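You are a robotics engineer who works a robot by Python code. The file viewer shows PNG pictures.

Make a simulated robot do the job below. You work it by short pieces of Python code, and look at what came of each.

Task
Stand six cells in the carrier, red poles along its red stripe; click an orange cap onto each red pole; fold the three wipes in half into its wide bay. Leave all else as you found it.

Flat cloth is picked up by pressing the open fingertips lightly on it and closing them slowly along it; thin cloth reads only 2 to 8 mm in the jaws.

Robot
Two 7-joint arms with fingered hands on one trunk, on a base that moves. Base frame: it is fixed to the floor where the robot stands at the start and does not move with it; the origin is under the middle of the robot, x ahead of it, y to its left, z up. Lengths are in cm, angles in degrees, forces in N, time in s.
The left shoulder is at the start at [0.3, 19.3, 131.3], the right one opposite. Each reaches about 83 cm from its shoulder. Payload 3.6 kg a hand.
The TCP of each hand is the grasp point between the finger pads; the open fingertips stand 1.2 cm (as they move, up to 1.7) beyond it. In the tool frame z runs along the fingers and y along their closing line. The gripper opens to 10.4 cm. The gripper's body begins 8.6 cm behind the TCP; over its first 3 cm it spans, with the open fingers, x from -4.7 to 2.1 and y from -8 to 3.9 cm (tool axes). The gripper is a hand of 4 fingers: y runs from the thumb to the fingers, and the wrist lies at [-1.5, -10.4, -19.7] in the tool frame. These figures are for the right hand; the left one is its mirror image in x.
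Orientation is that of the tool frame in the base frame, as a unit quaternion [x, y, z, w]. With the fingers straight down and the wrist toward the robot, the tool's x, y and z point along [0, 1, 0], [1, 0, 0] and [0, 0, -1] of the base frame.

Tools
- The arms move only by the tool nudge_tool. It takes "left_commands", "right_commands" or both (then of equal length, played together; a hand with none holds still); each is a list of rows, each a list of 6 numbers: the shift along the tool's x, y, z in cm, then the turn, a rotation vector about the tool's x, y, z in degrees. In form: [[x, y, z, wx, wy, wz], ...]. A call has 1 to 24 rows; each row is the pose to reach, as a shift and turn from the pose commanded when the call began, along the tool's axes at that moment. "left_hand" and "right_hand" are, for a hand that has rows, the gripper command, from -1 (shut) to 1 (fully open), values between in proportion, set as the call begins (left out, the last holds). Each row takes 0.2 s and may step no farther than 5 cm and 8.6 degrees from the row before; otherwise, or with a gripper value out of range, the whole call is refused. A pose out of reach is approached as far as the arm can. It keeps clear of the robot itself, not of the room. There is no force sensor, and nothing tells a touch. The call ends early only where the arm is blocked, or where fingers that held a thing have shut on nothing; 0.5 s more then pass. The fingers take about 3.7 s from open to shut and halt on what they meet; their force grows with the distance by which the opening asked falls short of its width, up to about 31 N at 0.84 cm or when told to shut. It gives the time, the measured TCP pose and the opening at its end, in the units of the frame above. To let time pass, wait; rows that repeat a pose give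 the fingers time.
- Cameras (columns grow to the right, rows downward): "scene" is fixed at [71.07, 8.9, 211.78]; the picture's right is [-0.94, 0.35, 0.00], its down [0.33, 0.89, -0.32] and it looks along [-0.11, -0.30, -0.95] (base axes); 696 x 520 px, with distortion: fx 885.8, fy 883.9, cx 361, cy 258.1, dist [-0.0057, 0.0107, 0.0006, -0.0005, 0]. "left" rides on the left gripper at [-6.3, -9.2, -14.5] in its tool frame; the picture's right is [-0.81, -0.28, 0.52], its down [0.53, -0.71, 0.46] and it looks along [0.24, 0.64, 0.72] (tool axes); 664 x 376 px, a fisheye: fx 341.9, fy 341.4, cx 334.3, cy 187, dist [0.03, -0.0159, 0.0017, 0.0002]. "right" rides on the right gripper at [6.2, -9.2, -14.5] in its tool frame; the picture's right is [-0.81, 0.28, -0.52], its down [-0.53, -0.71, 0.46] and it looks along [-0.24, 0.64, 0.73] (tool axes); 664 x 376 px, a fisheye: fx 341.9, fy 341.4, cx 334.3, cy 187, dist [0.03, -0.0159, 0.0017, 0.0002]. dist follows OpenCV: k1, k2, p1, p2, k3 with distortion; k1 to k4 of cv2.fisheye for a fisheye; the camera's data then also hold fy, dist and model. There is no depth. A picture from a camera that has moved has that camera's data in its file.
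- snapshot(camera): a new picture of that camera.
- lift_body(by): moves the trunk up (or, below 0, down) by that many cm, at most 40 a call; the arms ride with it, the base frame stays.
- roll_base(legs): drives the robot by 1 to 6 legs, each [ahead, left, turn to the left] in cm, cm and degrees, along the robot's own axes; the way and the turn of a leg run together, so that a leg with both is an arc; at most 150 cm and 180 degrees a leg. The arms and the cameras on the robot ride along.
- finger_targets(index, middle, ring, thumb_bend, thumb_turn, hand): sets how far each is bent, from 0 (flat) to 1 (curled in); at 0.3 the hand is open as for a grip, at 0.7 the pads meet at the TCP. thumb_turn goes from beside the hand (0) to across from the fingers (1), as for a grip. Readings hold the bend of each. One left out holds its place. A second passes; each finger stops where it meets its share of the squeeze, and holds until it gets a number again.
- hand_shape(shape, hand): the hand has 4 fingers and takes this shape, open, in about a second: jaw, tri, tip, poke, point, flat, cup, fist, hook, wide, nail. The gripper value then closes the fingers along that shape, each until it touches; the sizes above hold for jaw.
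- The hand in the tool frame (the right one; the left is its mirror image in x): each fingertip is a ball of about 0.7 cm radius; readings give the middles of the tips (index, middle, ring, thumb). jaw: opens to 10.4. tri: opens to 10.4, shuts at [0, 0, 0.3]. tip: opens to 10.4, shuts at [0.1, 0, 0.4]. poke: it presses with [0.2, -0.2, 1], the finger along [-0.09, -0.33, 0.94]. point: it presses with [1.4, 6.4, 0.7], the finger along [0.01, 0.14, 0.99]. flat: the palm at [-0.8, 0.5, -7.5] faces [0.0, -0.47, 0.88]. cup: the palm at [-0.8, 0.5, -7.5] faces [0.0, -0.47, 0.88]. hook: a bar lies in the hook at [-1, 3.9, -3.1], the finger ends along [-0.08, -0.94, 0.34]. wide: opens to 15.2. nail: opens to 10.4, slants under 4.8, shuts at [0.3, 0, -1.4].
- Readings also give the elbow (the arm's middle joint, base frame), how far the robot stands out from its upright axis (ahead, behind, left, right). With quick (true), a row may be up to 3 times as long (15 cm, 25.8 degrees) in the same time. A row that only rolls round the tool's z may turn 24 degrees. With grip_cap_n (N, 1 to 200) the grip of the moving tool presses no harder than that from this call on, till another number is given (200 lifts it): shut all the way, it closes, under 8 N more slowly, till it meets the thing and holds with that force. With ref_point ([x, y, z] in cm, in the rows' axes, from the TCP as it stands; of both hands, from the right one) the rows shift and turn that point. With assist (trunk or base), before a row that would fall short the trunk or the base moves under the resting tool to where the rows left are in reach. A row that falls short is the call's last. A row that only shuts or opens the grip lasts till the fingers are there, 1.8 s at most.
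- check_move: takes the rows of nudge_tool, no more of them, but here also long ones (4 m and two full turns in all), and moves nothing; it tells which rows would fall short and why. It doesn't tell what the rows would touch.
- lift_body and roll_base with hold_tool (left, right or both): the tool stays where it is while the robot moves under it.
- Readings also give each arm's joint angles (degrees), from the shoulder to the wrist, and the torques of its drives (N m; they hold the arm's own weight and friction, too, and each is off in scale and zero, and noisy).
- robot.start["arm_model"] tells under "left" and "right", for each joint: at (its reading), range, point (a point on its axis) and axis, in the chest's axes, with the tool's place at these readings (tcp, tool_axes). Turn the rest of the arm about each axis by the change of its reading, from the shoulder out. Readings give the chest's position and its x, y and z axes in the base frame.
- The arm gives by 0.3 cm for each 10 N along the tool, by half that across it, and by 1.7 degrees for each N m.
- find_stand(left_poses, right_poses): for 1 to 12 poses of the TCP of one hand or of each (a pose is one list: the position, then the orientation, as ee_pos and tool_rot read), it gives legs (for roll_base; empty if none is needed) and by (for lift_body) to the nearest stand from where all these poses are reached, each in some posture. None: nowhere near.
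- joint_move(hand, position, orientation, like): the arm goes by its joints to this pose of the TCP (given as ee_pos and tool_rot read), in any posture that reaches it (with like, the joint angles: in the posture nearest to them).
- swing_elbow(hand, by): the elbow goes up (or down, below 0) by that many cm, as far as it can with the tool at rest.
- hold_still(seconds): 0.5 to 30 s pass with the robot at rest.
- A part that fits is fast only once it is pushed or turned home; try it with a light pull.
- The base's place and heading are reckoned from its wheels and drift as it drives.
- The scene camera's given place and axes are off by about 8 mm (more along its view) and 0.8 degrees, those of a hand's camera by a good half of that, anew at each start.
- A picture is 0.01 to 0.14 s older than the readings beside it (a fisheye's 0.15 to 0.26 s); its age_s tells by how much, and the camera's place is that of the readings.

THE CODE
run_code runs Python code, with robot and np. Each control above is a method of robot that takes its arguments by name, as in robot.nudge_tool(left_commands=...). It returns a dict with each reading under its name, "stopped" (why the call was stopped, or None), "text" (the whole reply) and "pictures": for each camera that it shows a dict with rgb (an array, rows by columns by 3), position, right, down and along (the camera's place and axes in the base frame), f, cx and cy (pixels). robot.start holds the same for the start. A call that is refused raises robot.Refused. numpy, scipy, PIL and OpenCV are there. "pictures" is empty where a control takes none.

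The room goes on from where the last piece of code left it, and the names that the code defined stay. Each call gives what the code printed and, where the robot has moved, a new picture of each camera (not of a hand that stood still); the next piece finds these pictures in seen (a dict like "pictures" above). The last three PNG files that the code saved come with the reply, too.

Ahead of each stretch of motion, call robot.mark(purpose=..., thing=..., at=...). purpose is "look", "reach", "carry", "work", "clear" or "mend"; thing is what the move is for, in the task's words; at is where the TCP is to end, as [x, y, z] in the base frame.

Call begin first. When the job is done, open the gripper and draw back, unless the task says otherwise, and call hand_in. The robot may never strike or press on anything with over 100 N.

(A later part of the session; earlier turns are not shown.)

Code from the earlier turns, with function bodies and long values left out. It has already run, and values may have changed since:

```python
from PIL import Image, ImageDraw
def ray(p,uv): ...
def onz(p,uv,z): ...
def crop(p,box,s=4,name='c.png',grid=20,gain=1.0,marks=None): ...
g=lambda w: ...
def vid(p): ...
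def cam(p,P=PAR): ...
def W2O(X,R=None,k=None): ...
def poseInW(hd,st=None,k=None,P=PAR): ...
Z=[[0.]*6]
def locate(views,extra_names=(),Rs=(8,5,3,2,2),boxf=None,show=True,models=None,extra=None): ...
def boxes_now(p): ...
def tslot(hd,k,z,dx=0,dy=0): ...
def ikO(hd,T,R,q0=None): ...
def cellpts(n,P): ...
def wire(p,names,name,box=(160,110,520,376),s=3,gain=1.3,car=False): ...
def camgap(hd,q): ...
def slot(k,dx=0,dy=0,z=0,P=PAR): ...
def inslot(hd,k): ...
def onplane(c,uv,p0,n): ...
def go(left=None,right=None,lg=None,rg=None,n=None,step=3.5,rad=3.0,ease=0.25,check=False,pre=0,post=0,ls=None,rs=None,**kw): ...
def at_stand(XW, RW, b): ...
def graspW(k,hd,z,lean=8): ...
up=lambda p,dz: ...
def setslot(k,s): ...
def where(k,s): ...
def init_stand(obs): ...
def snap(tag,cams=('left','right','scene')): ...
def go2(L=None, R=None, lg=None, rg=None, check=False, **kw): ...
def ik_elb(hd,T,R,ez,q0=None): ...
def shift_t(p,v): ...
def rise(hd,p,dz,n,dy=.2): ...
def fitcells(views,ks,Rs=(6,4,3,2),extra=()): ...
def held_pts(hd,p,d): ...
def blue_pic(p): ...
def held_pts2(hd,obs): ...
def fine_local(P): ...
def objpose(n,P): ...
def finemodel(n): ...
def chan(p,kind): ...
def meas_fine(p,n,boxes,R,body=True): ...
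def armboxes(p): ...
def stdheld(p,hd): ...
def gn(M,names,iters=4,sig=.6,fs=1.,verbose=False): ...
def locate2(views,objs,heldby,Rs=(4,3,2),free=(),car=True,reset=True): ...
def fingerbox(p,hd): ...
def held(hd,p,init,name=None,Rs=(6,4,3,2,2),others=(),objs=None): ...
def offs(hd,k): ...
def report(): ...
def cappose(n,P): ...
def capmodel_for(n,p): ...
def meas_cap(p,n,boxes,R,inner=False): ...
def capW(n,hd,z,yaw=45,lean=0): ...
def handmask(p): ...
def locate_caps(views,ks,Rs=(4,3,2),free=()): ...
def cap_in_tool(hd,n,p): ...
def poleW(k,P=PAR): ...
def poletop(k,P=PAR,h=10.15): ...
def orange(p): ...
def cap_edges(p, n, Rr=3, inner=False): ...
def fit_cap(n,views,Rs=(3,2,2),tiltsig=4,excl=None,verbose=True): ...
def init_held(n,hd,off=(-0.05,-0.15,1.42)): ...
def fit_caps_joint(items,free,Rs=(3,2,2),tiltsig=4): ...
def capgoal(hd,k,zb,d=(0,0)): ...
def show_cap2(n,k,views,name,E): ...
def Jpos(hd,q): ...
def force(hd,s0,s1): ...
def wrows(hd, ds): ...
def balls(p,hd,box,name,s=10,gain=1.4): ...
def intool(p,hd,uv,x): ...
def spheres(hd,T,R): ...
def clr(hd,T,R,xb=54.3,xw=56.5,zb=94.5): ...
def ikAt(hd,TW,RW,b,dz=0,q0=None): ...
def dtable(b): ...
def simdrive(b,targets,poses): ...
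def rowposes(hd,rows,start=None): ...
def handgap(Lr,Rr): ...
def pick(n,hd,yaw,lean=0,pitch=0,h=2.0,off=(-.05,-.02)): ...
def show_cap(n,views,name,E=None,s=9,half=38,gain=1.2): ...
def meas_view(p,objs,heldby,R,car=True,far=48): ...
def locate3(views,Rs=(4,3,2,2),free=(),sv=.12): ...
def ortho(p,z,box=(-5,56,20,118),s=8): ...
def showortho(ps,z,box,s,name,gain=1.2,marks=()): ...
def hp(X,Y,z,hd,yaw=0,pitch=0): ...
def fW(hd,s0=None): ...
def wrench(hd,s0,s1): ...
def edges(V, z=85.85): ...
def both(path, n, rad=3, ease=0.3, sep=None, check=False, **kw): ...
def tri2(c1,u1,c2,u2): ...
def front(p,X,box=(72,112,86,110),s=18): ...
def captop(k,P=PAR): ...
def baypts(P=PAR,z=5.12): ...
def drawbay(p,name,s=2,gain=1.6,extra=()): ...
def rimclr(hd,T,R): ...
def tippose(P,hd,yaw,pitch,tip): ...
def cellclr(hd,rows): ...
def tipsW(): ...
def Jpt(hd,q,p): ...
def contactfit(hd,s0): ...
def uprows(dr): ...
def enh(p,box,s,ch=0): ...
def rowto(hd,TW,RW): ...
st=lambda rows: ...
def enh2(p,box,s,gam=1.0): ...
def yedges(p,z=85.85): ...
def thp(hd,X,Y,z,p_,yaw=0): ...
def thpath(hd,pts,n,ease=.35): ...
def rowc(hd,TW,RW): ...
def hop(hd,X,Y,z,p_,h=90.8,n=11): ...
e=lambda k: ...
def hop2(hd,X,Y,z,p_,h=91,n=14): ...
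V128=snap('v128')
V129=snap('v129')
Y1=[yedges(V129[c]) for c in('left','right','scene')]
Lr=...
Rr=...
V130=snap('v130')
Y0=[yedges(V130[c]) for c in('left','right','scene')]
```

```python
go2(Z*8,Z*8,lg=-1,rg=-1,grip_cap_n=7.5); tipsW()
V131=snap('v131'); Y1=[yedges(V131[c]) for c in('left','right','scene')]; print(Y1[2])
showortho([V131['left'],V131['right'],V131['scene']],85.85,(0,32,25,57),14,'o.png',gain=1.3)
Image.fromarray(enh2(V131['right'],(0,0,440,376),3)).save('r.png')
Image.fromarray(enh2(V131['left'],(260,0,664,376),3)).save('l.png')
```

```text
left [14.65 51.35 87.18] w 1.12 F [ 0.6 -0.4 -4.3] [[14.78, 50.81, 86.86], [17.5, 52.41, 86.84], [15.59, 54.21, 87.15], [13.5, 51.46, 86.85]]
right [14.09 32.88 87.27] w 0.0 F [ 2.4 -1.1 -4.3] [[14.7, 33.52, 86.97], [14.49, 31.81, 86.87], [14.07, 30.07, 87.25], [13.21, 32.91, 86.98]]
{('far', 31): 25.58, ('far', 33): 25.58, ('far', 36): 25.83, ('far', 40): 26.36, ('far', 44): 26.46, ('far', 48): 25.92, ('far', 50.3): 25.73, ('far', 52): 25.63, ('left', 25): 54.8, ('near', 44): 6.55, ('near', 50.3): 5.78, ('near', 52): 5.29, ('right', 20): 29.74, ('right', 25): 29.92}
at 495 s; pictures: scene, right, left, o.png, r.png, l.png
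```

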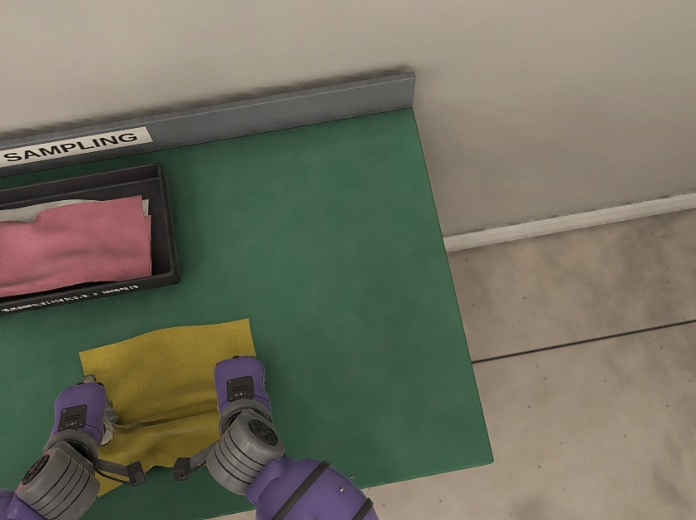

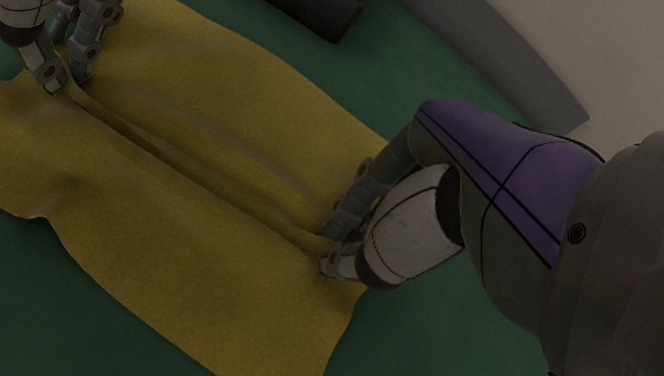

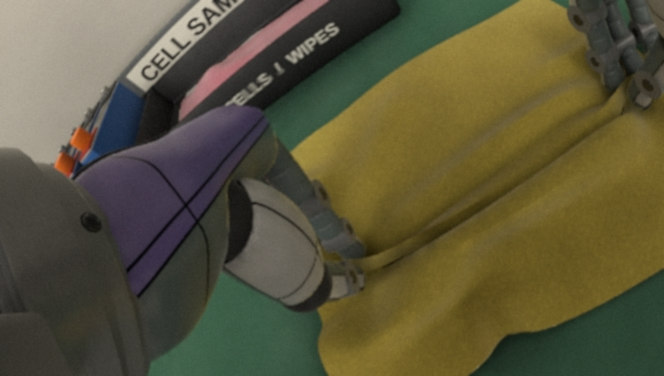

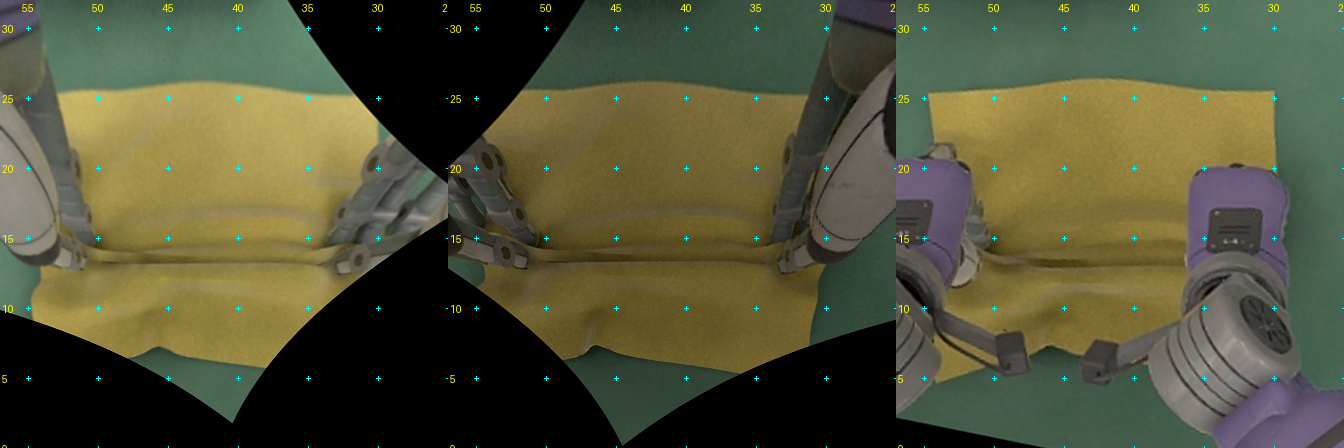

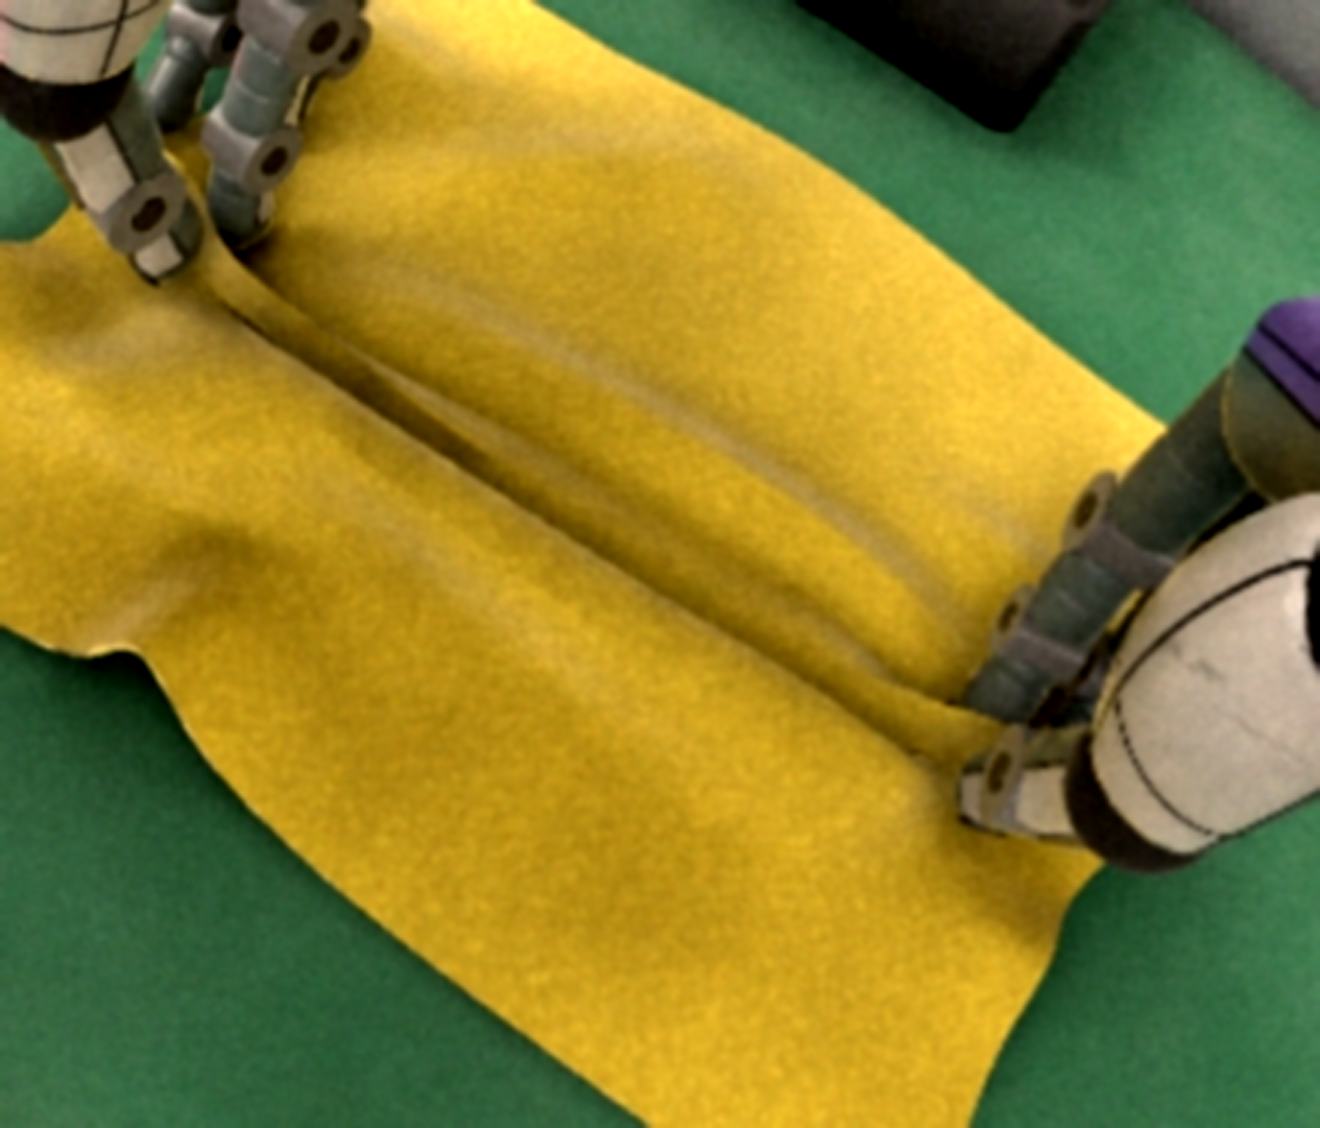

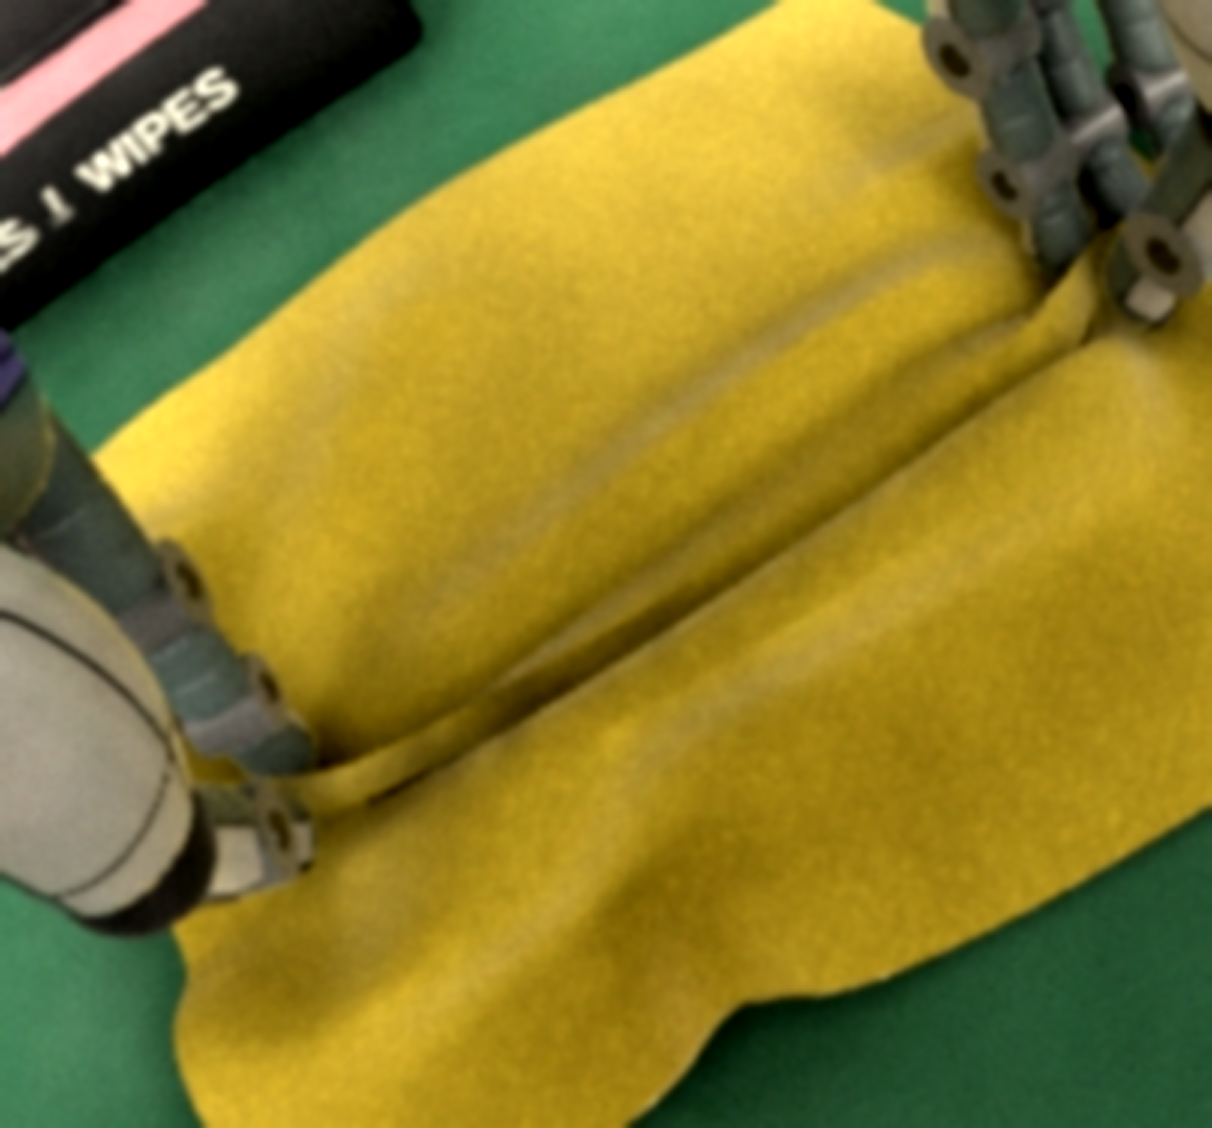

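```python
robot.mark(purpose='carry',thing='yellow wipe',at=[float(x) for x in W2O([14.1,32.9,93])])
dz=[0,0,.1,.2,.4,.7,1.2,1.9,2.7,3.6,4.5,5.3,6]
go2(wrows('left',[(0,0,d) for d in dz]),wrows('right',[(0,0,d) for d in dz]),lg=-1,rg=-1,grip_cap_n=15); tipsW()
V132=snap('v132',('left','right'))
```

```text
left [14.68 51.38 92.97] w 0.72 F [ 1.7 -1.2  0.6] [[15.06, 50.58, 92.49], [16.8, 52.48, 92.74], [15.65, 54.18, 92.97], [14.38, 51.69, 92.92]]
right [14.21 32.89 93.19] w 0.0 F [ 0.5 -2.6 -0.1] [[14.78, 33.46, 92.79], [14.61, 31.82, 92.79], [14.19, 30.08, 93.17], [13.41, 32.95, 92.92]]
at 498 s; pictures: scene, right, left
```

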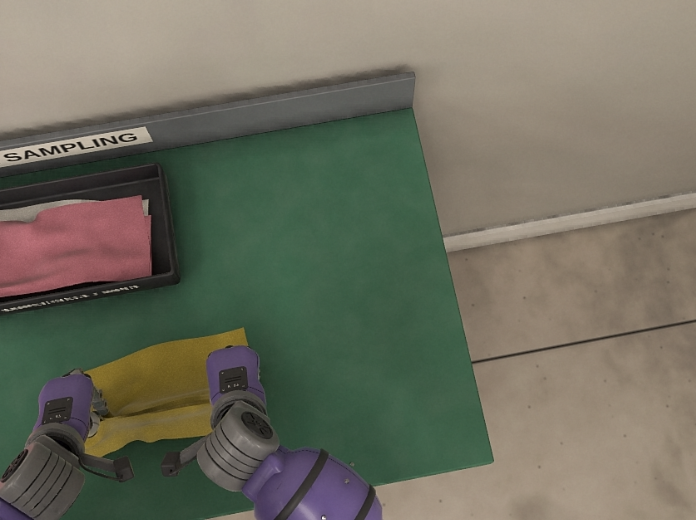

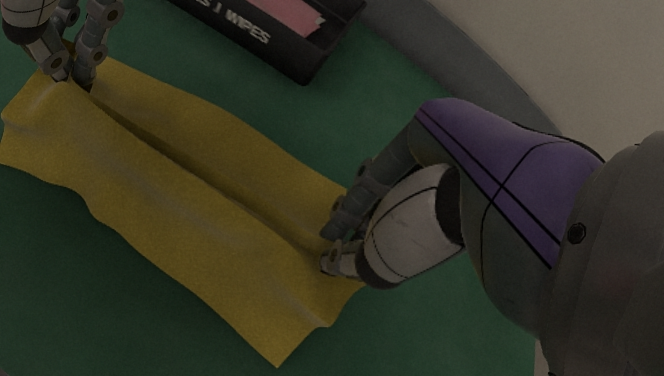

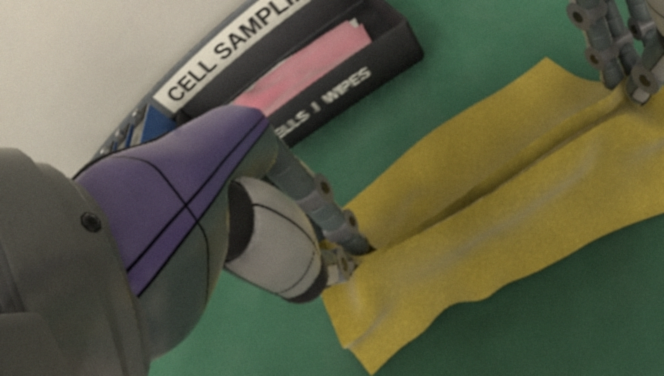

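```python
a,b=poseInW('left')[0],poseInW('right')[0]; print(a,b,np.linalg.norm(a-b))
Lr,Rr=both([(15.5,43,101,-2,-1.2),(24,51,106,-9,-1),(36,54.4,106.5,-15,-0.8),(48.0,54.7,105.8,-20,-0.8),(48.8,54.7,102.2,-20,-0.8)],24,rad=4,ease=.22,sep=18.55)
print(handgap(Lr,Rr).min(),st(Lr),st(Rr))
if go2(Lr,Rr,check=True):
    robot.mark(purpose='carry',thing='yellow wipe',at=[float(x) for x in W2O([48.7,45.4,102.2])])
    go2(Lr,Rr); tipsW()
    V133=snap('v133')
    Image.fromarray(enh2(V133['scene'],(0,120,200,320),5)).save('s.png'); drawbay(V133['left'],'l.png',gain=1.1); drawbay(V133['right'],'r.png',gain=1.9)
```

```text
[14.68 51.38 92.97] [14.21 32.89 93.19] 18.490335313346815
1.0 2.5 2.5
24 rows: every row is in reach
left [ 48.87  63.92 102.26] w 0.72 F [13.6  3.8  6.2] [[49.24, 63.12, 101.97], [50.96, 64.99, 102.79], [49.83, 66.71, 102.6], [48.61, 64.23, 102.11]]
right [ 48.72  45.42 102.1 ] w 0.0 F [26.5  8.3  1.7] [[49.4, 45.98, 101.92], [49.24, 44.22, 101.89], [48.69, 42.61, 102.1], [48.07, 45.48, 101.58]]
at 504 s; pictures: scene, right, left, s.png, l.png, r.png
```

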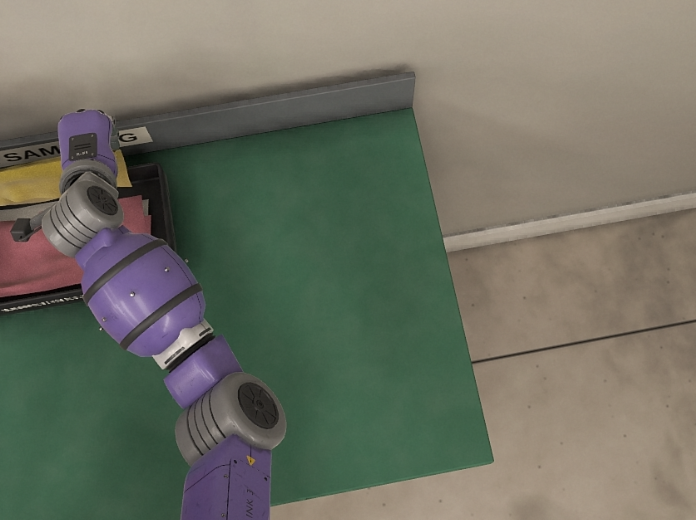

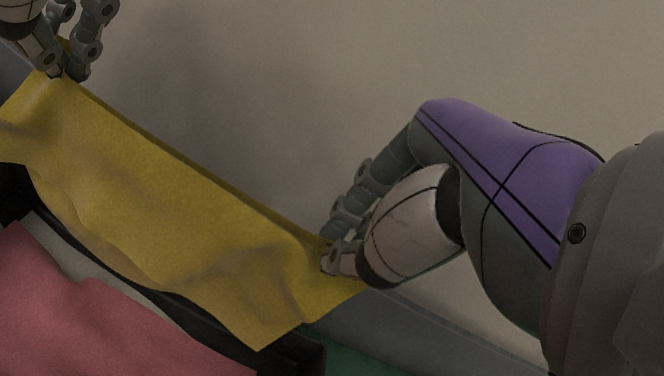

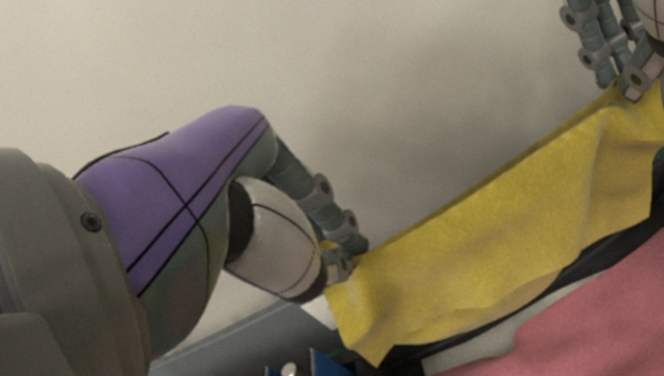

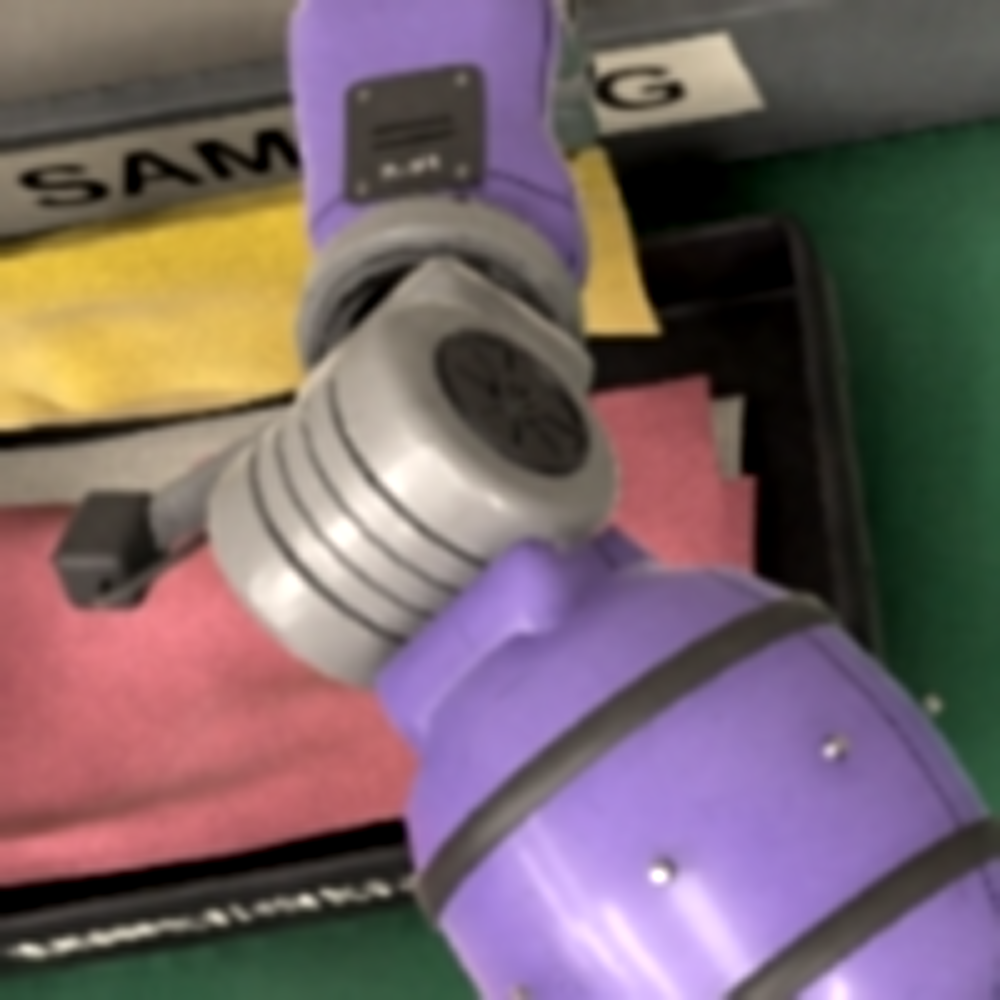

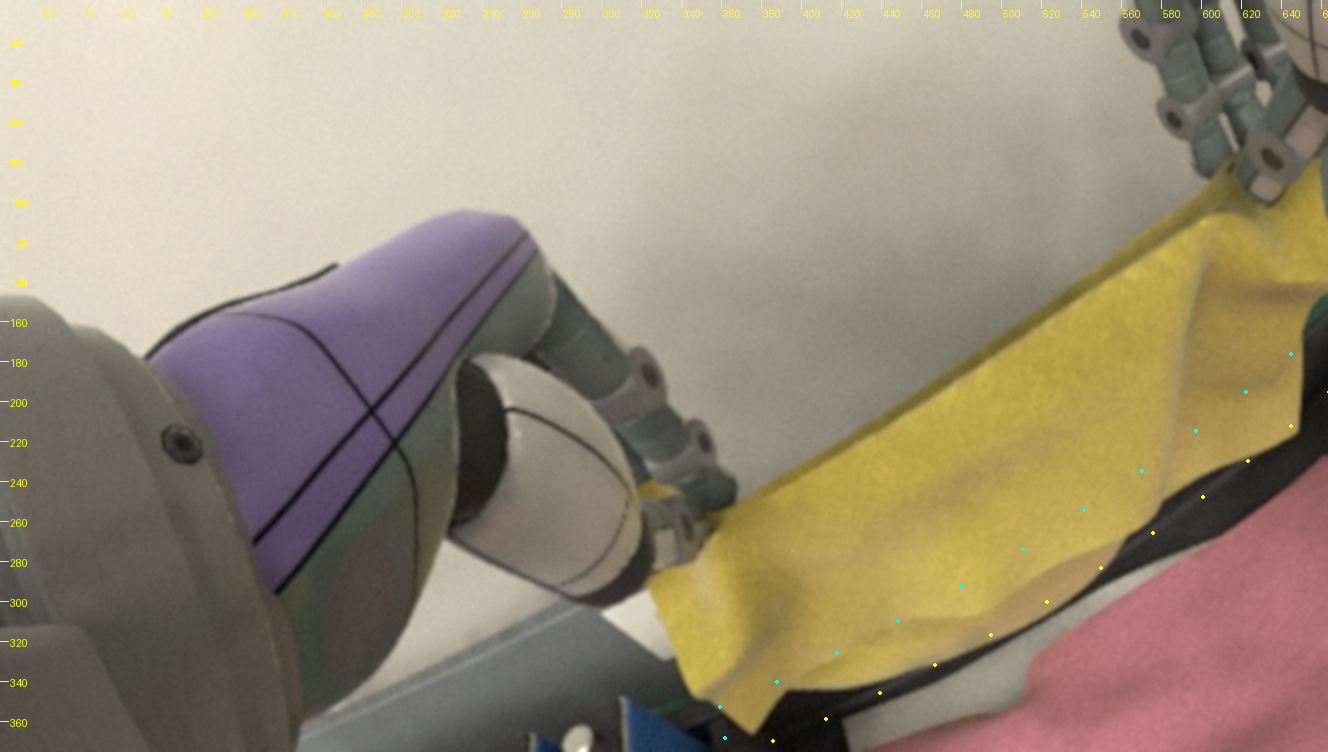

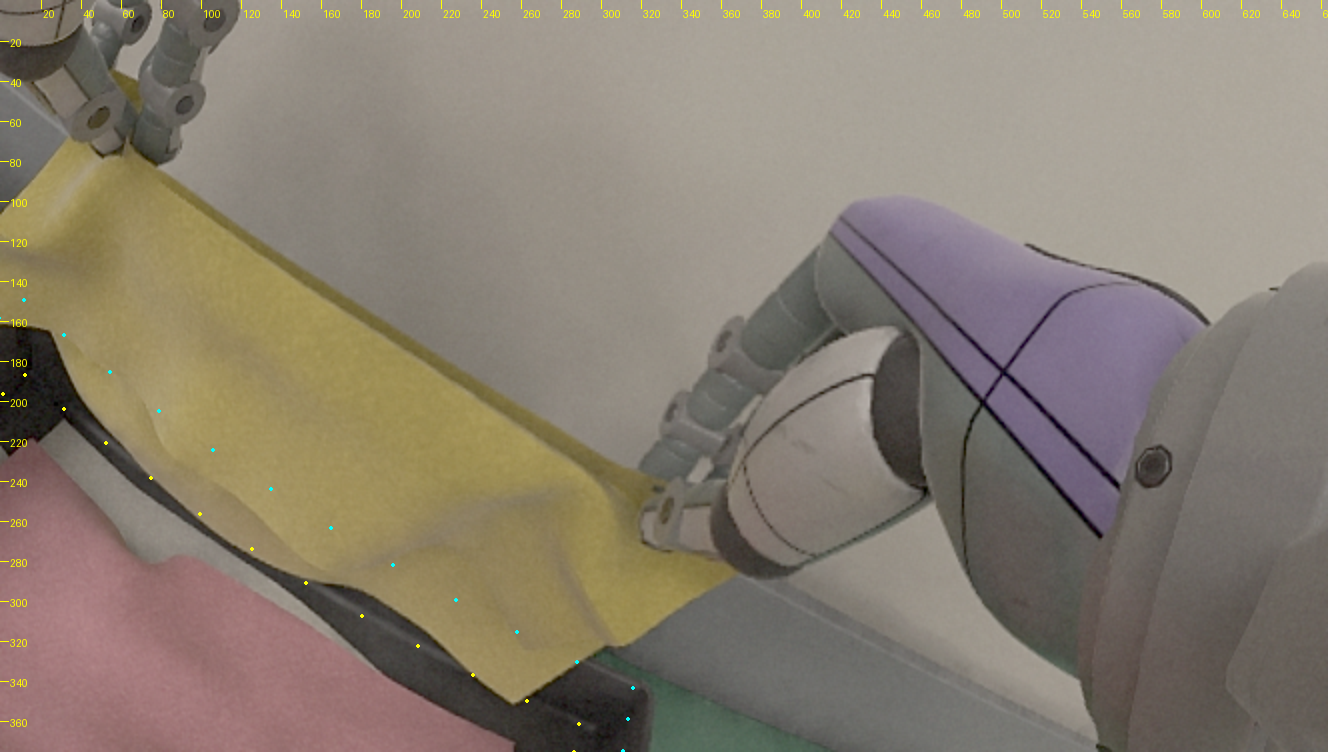

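```python
cl,cr,cs=cam(V133['left']),cam(V133['right']),cam(V133['scene'])
print('near right',tri2(cl,(648,217),cr,(256,351)),tri2(cr,(256,351),cs,(132,187)))
print('left notch',tri2(cl,(392,344),cr,(25,164)))
print('layers cross',tri2(cl,(560,269),cr,(165,291)))
print('near edge kink',tri2(cl,(448,310),cr,(75,205)))
for X in(46,47,48): print('near left at X',X,(lambda d:(cl['position']+d*(X-cl['position'][0])/d[0]).round(1))(ray(cl,np.array([376.,367]))))
for X in(47,48,49): print('far mid at X',X,(lambda d:(cl['position']+d*(X-cl['position'][0])/d[0]).round(1))(ray(cl,np.array([500.,319]))))
Image.fromarray(enh2(V133['right'],(0,100,330,376),4)).save('r.png')
Image.fromarray(enh2(V133['left'],(320,100,664,376),4)).save('l.png')
```

```text
near right (array([48.2, 44.2, 88.7]), np.float64(0.04)) (array([48.7, 43.8, 87.5]), np.float64(0.19))
left notch (array([48. , 65.6, 93.7]), np.float64(0.12))
layers cross (array([49.4, 52.6, 88.6]), np.float64(0.07))
near edge kink (array([49.5, 61.5, 91.6]), np.float64(0.24))
near left at X 46 [46.  66.5 94.9]
near left at X 47 [47.  67.3 93.2]
near left at X 48 [48.  68.1 91.5]
far mid at X 47 [47.  58.5 91.3]
far mid at X 48 [48.  58.5 89.5]
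far mid at X 49 [49.  58.6 87.6]
at 504 s; pictures: r.png, l.png
```

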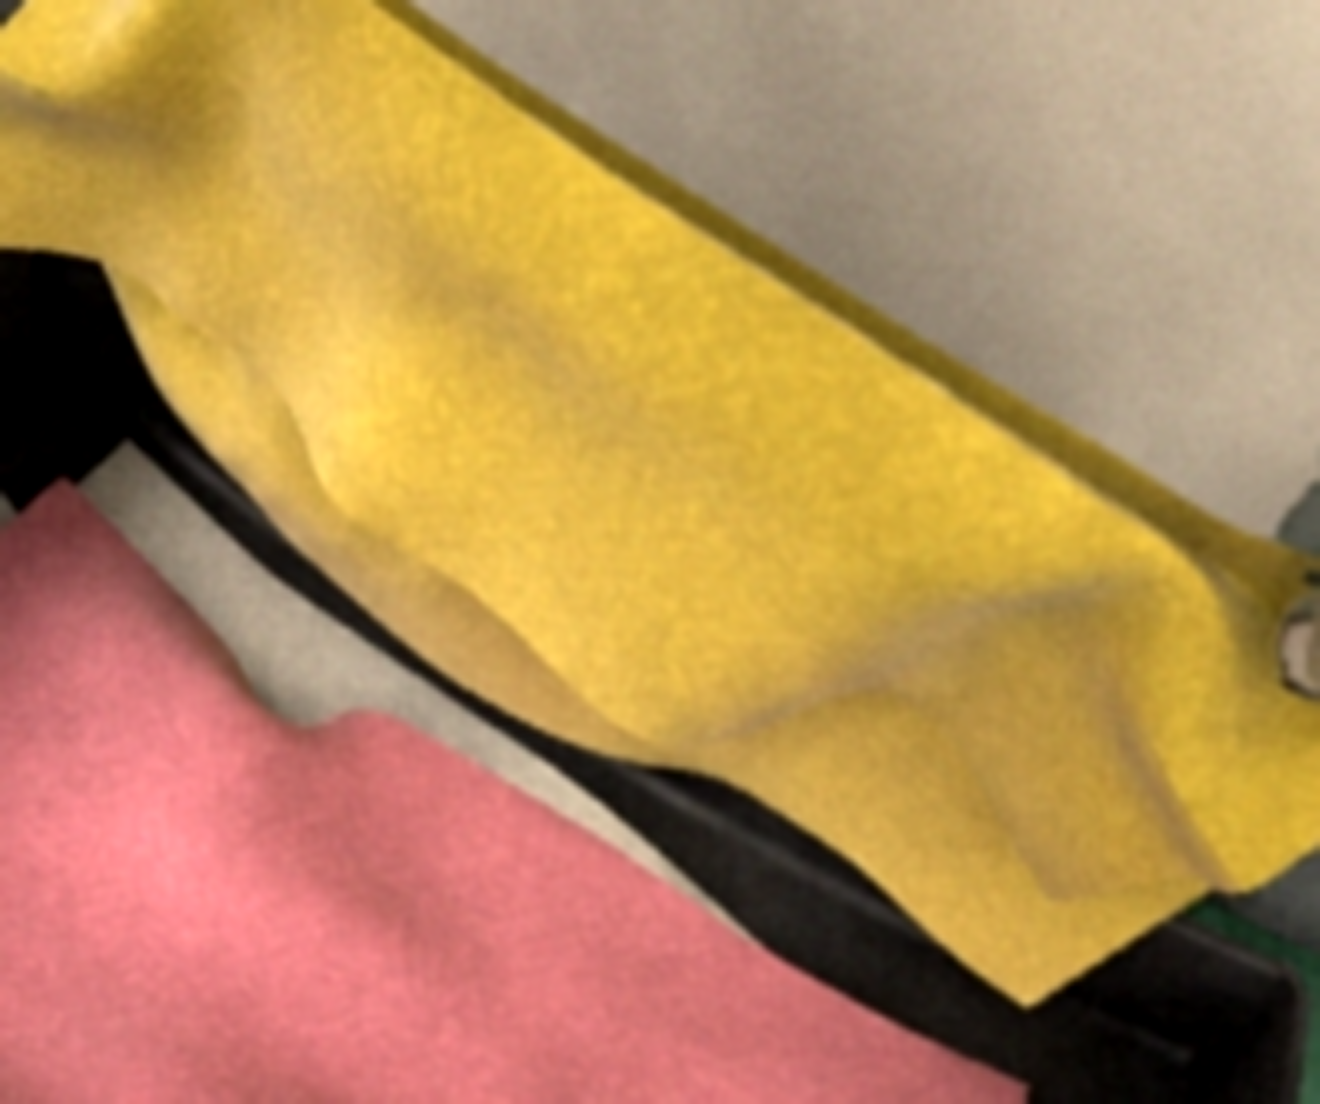

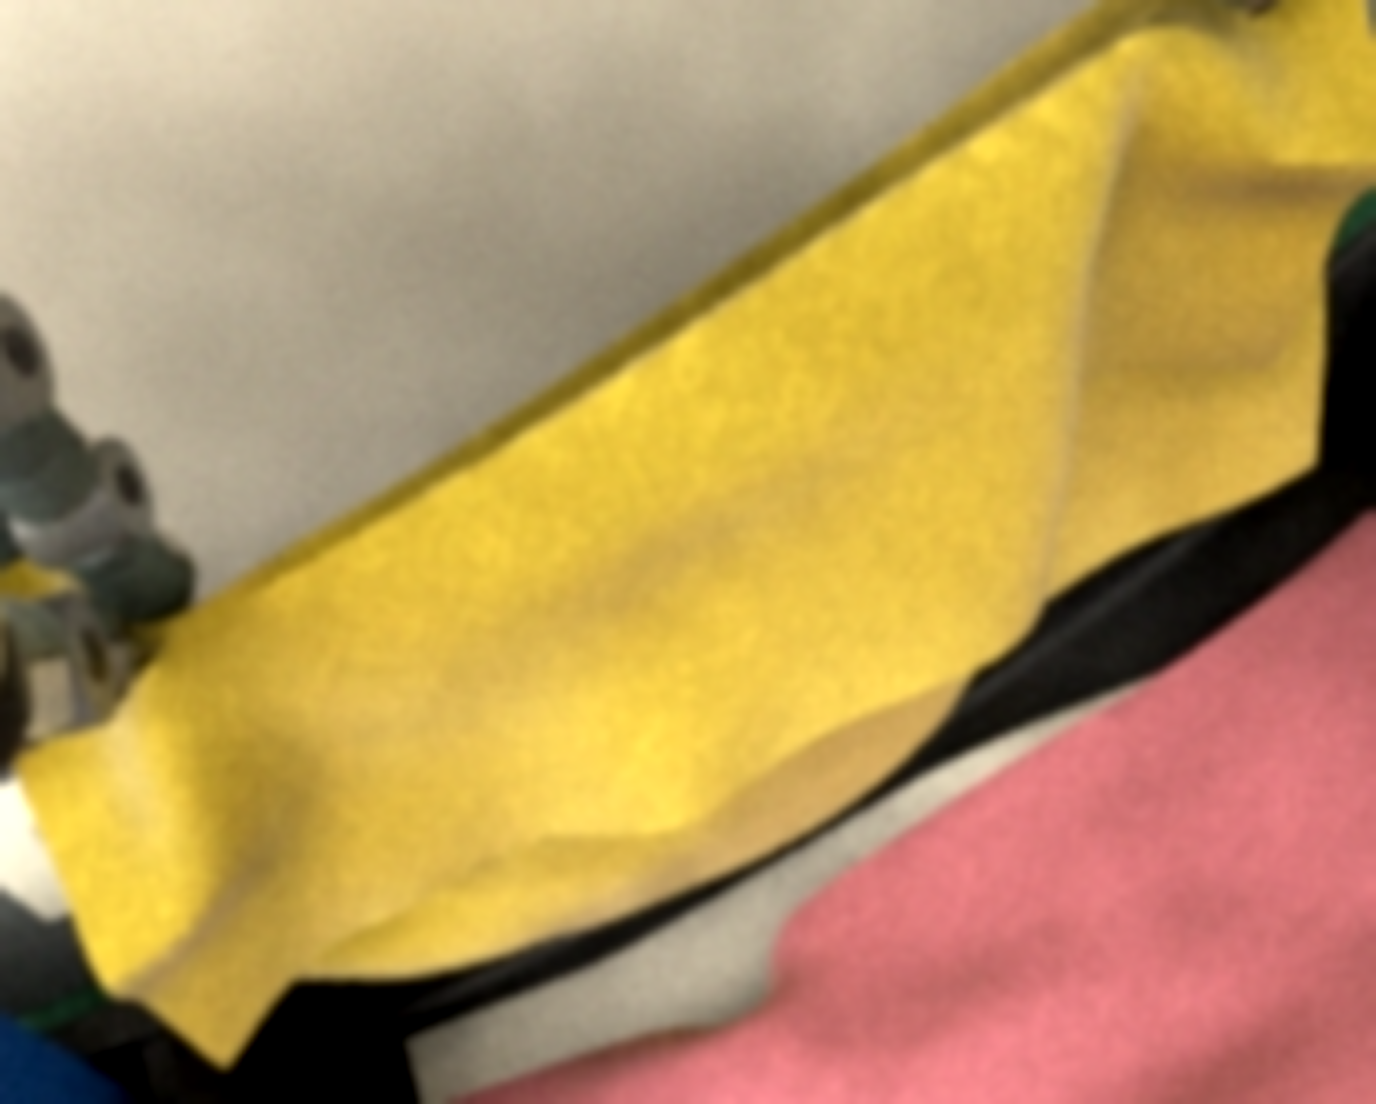

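```python
Lr,Rr=both([(48.8,54.6,101.0,-20,-0.8),(47.3,54.6,99.9,-20,-0.8),(46.7,54.6,98.1,-20,-0.8),(43.8,54.6,95.8,-20,-0.8),(40.3,54.6,93.2,-20,-0.8),(37.9,54.6,91.4,-20,-0.8)],22,rad=.8,ease=.25)
if go2(Lr,Rr,check=True):
    robot.mark(purpose='work',thing='yellow wipe',at=[float(x) for x in W2O([37.8,45.3,91.4])])
    go2(Lr,Rr); tipsW()
    V134=snap('v134')
    Image.fromarray(enh2(V134['scene'],(0,160,190,310),6)).save('s.png'); crop(V134['left'],(0,0,664,376),2,'l.png',gain=1.1); crop(V134['right'],(0,0,664,376),2,'r.png',gain=1.7)
```

```text
22 rows: every row is in reach
left [38.09 63.9  91.37] w 0.72 F [9.1 3.5 2.4] [[38.46, 63.09, 91.08], [40.18, 64.97, 91.9], [39.05, 66.68, 91.71], [37.92, 64.35, 91.25]]
right [37.78 45.4  91.33] w 0.0 F [22.3  8.4 -4.7] [[38.46, 45.96, 91.15], [38.3, 44.2, 91.11], [37.75, 42.59, 91.3], [37.13, 45.46, 90.81]]
at 509 s; pictures: scene, right, left, s.png, l.png, r.png
```

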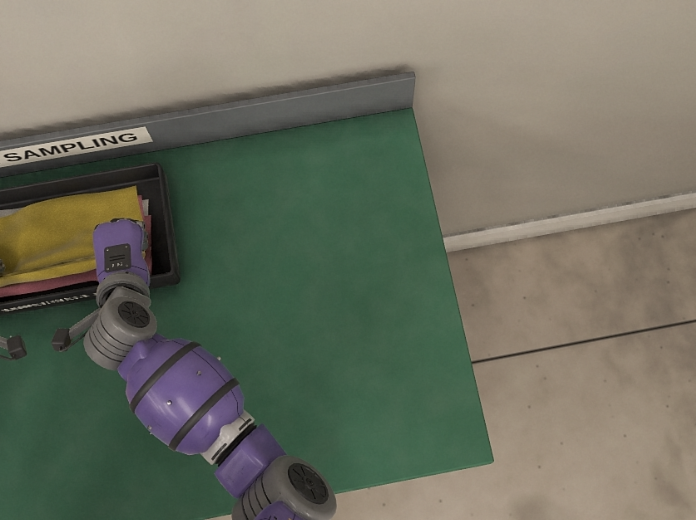

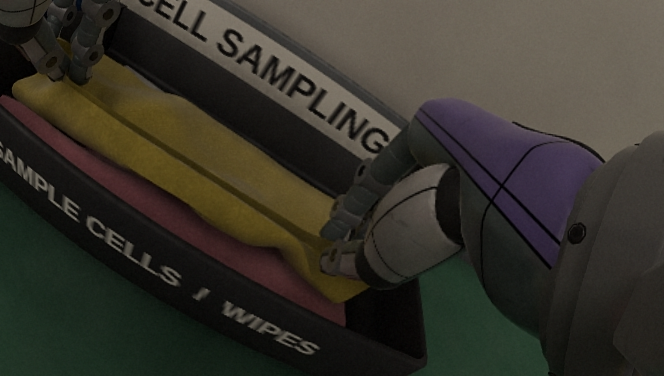

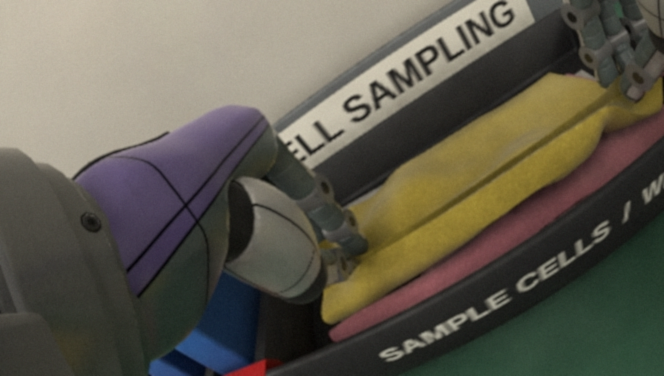

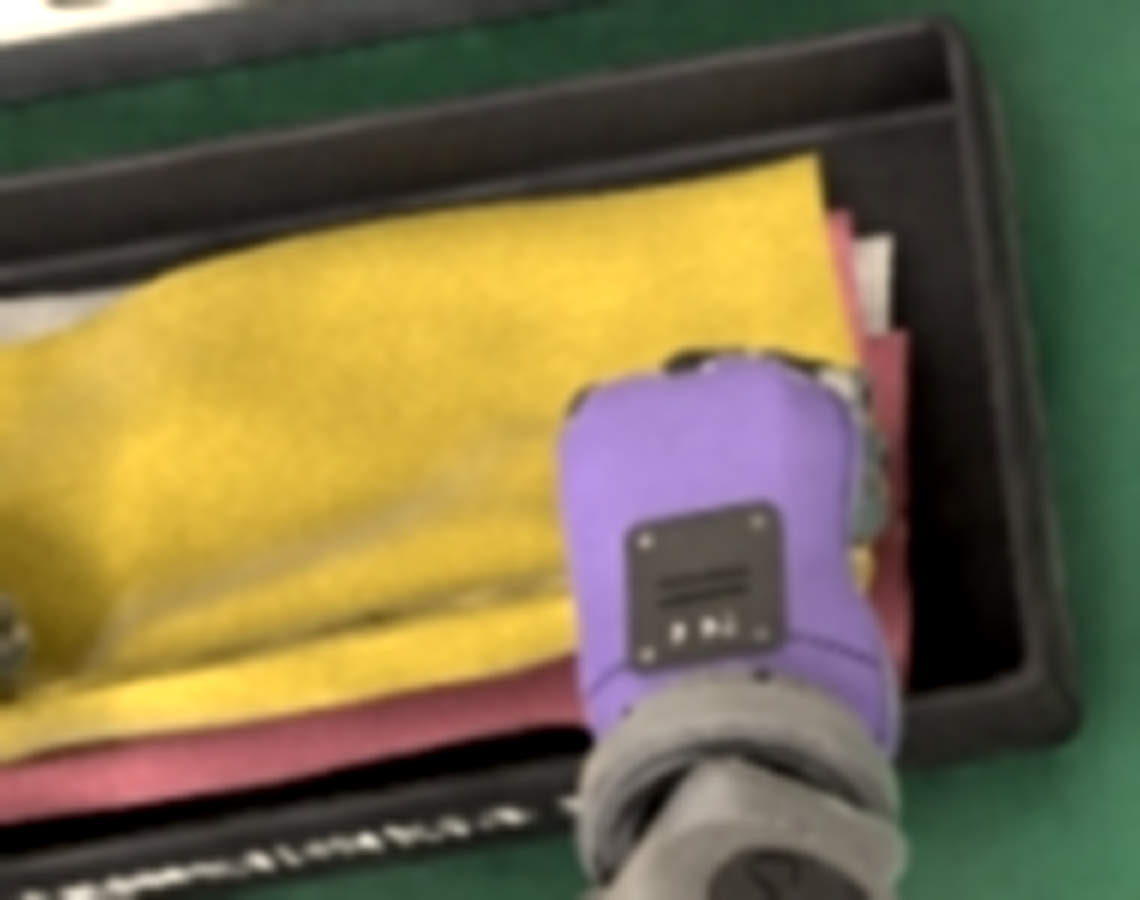

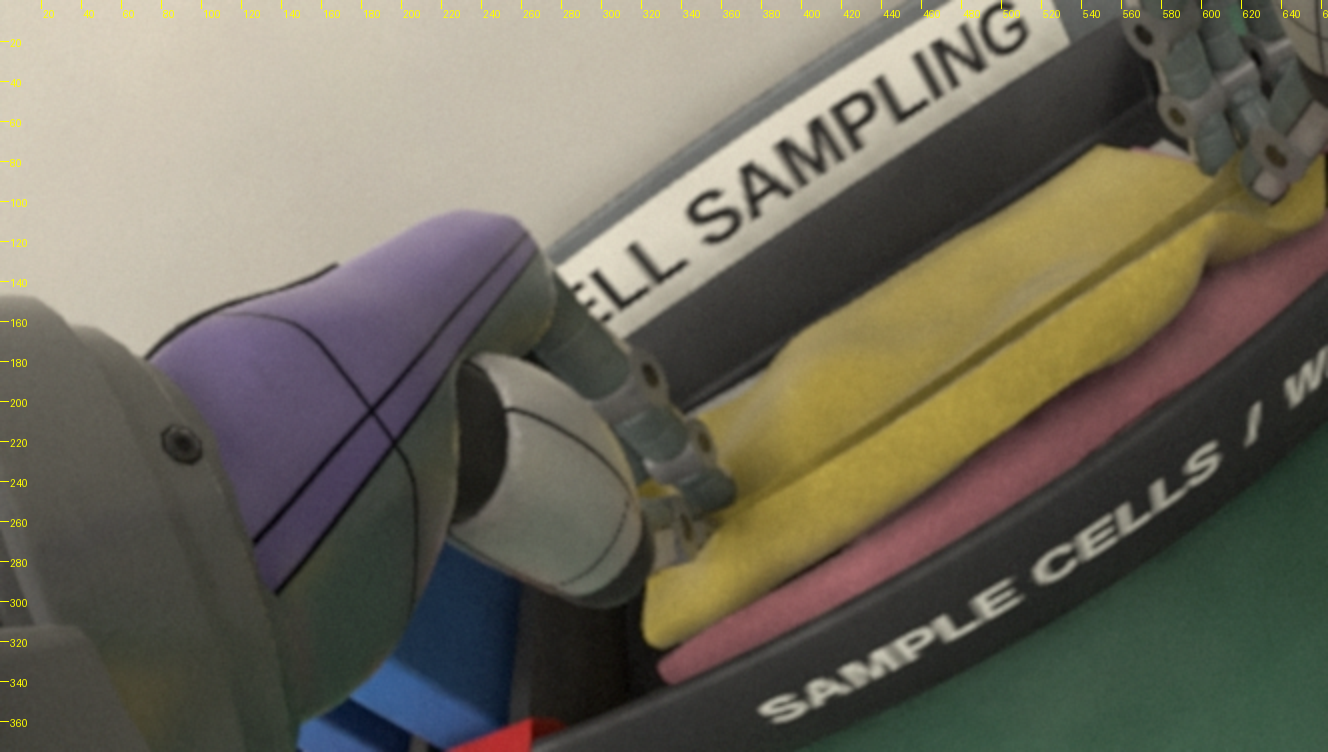

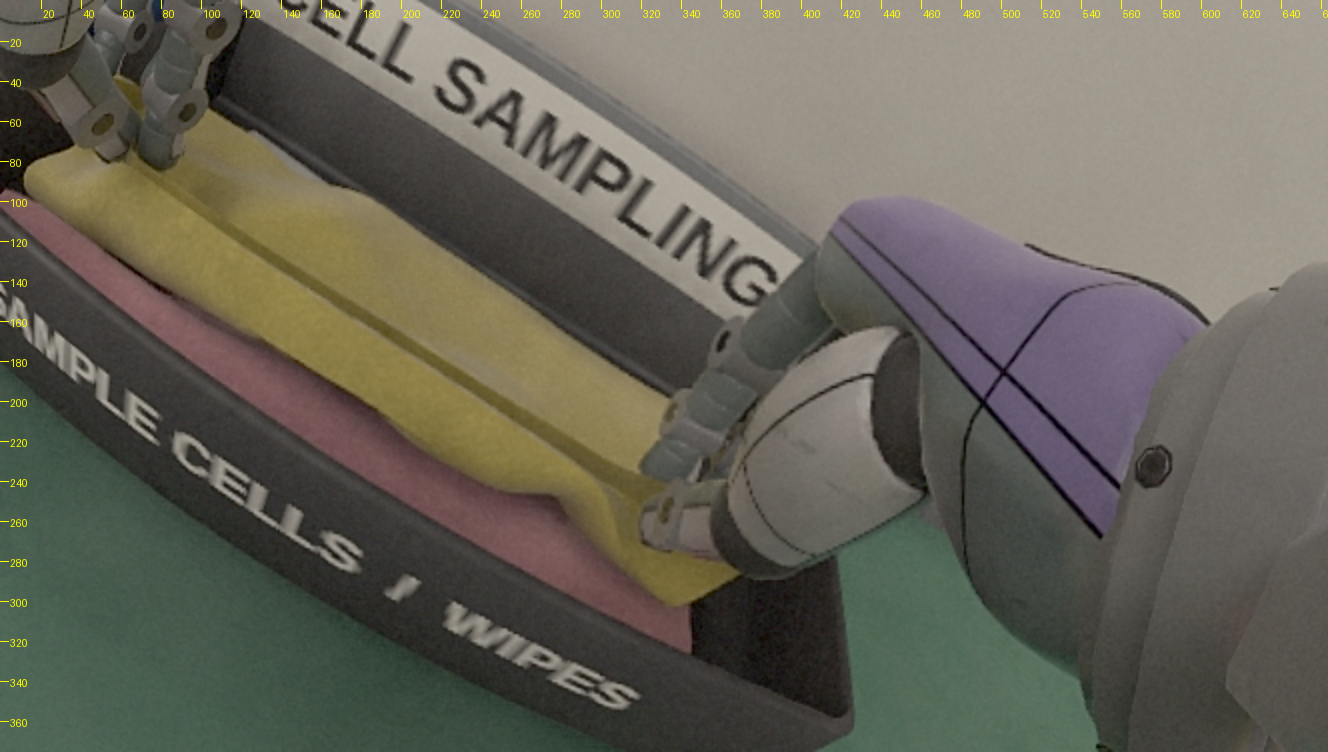

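```python
cl,cr,cs=cam(V134['left']),cam(V134['right']),cam(V134['scene'])
print('now: right point',tri2(cl,(661,104),cr,(336,302)))
print('now: notch',tri2(cl,(600,131),cr,(279,250)))
print('now: left point',tri2(cl,(325,322),cr,(12,90)))
print('now: top right corner',tri2(cl,(549,72),cs,(136.3,185.7)))
print('now: mid',tri2(cl,(540,182),cr,(190,205)))
c2l,c2r=cam(V132['left']),cam(V132['right'])
print('lift: near right corner',onz(c2r,np.array([277.,367]),85.85) if True else 0, 'near left',onz(c2l,np.array([372.,374]),85.85),'far right',onz(c2l,np.array([547.,58]),85.85))
print('lift: left kink',tri2(c2l,(345,347),c2r,(1,118)))
Image.fromarray(enh2(V134['right'],(0,30,380,340),3)).save('r.png')
Image.fromarray(enh2(V134['left'],(300,60,664,360),3)).save('l.png')
Image.fromarray(np.hstack([enh2(V132['right'],(0,30,380,376),2),enh2(V132['left'],(310,30,664,376),2)])).save('o.png')
```

```text
now: right point (array([35.9, 44.2, 89. ]), np.float64(0.13))
now: notch (array([37.4, 48.2, 88.9]), np.float64(0.04))
now: left point (array([36.7, 67. , 88.5]), np.float64(0.03))
now: top right corner (array([49.2, 43.3, 86.4]), np.float64(0.03))
now: mid (array([35.8, 53.4, 90.1]), np.float64(0.17))
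lift: near right corner [ 7.87 31.52 85.85] near left [ 9.27 54.89 85.85] far right [23.86 30.94 85.85]
lift: left kink (array([10.6, 54. , 90.2]), np.float64(0.12))
at 509 s; pictures: r.png, l.png, o.png
```

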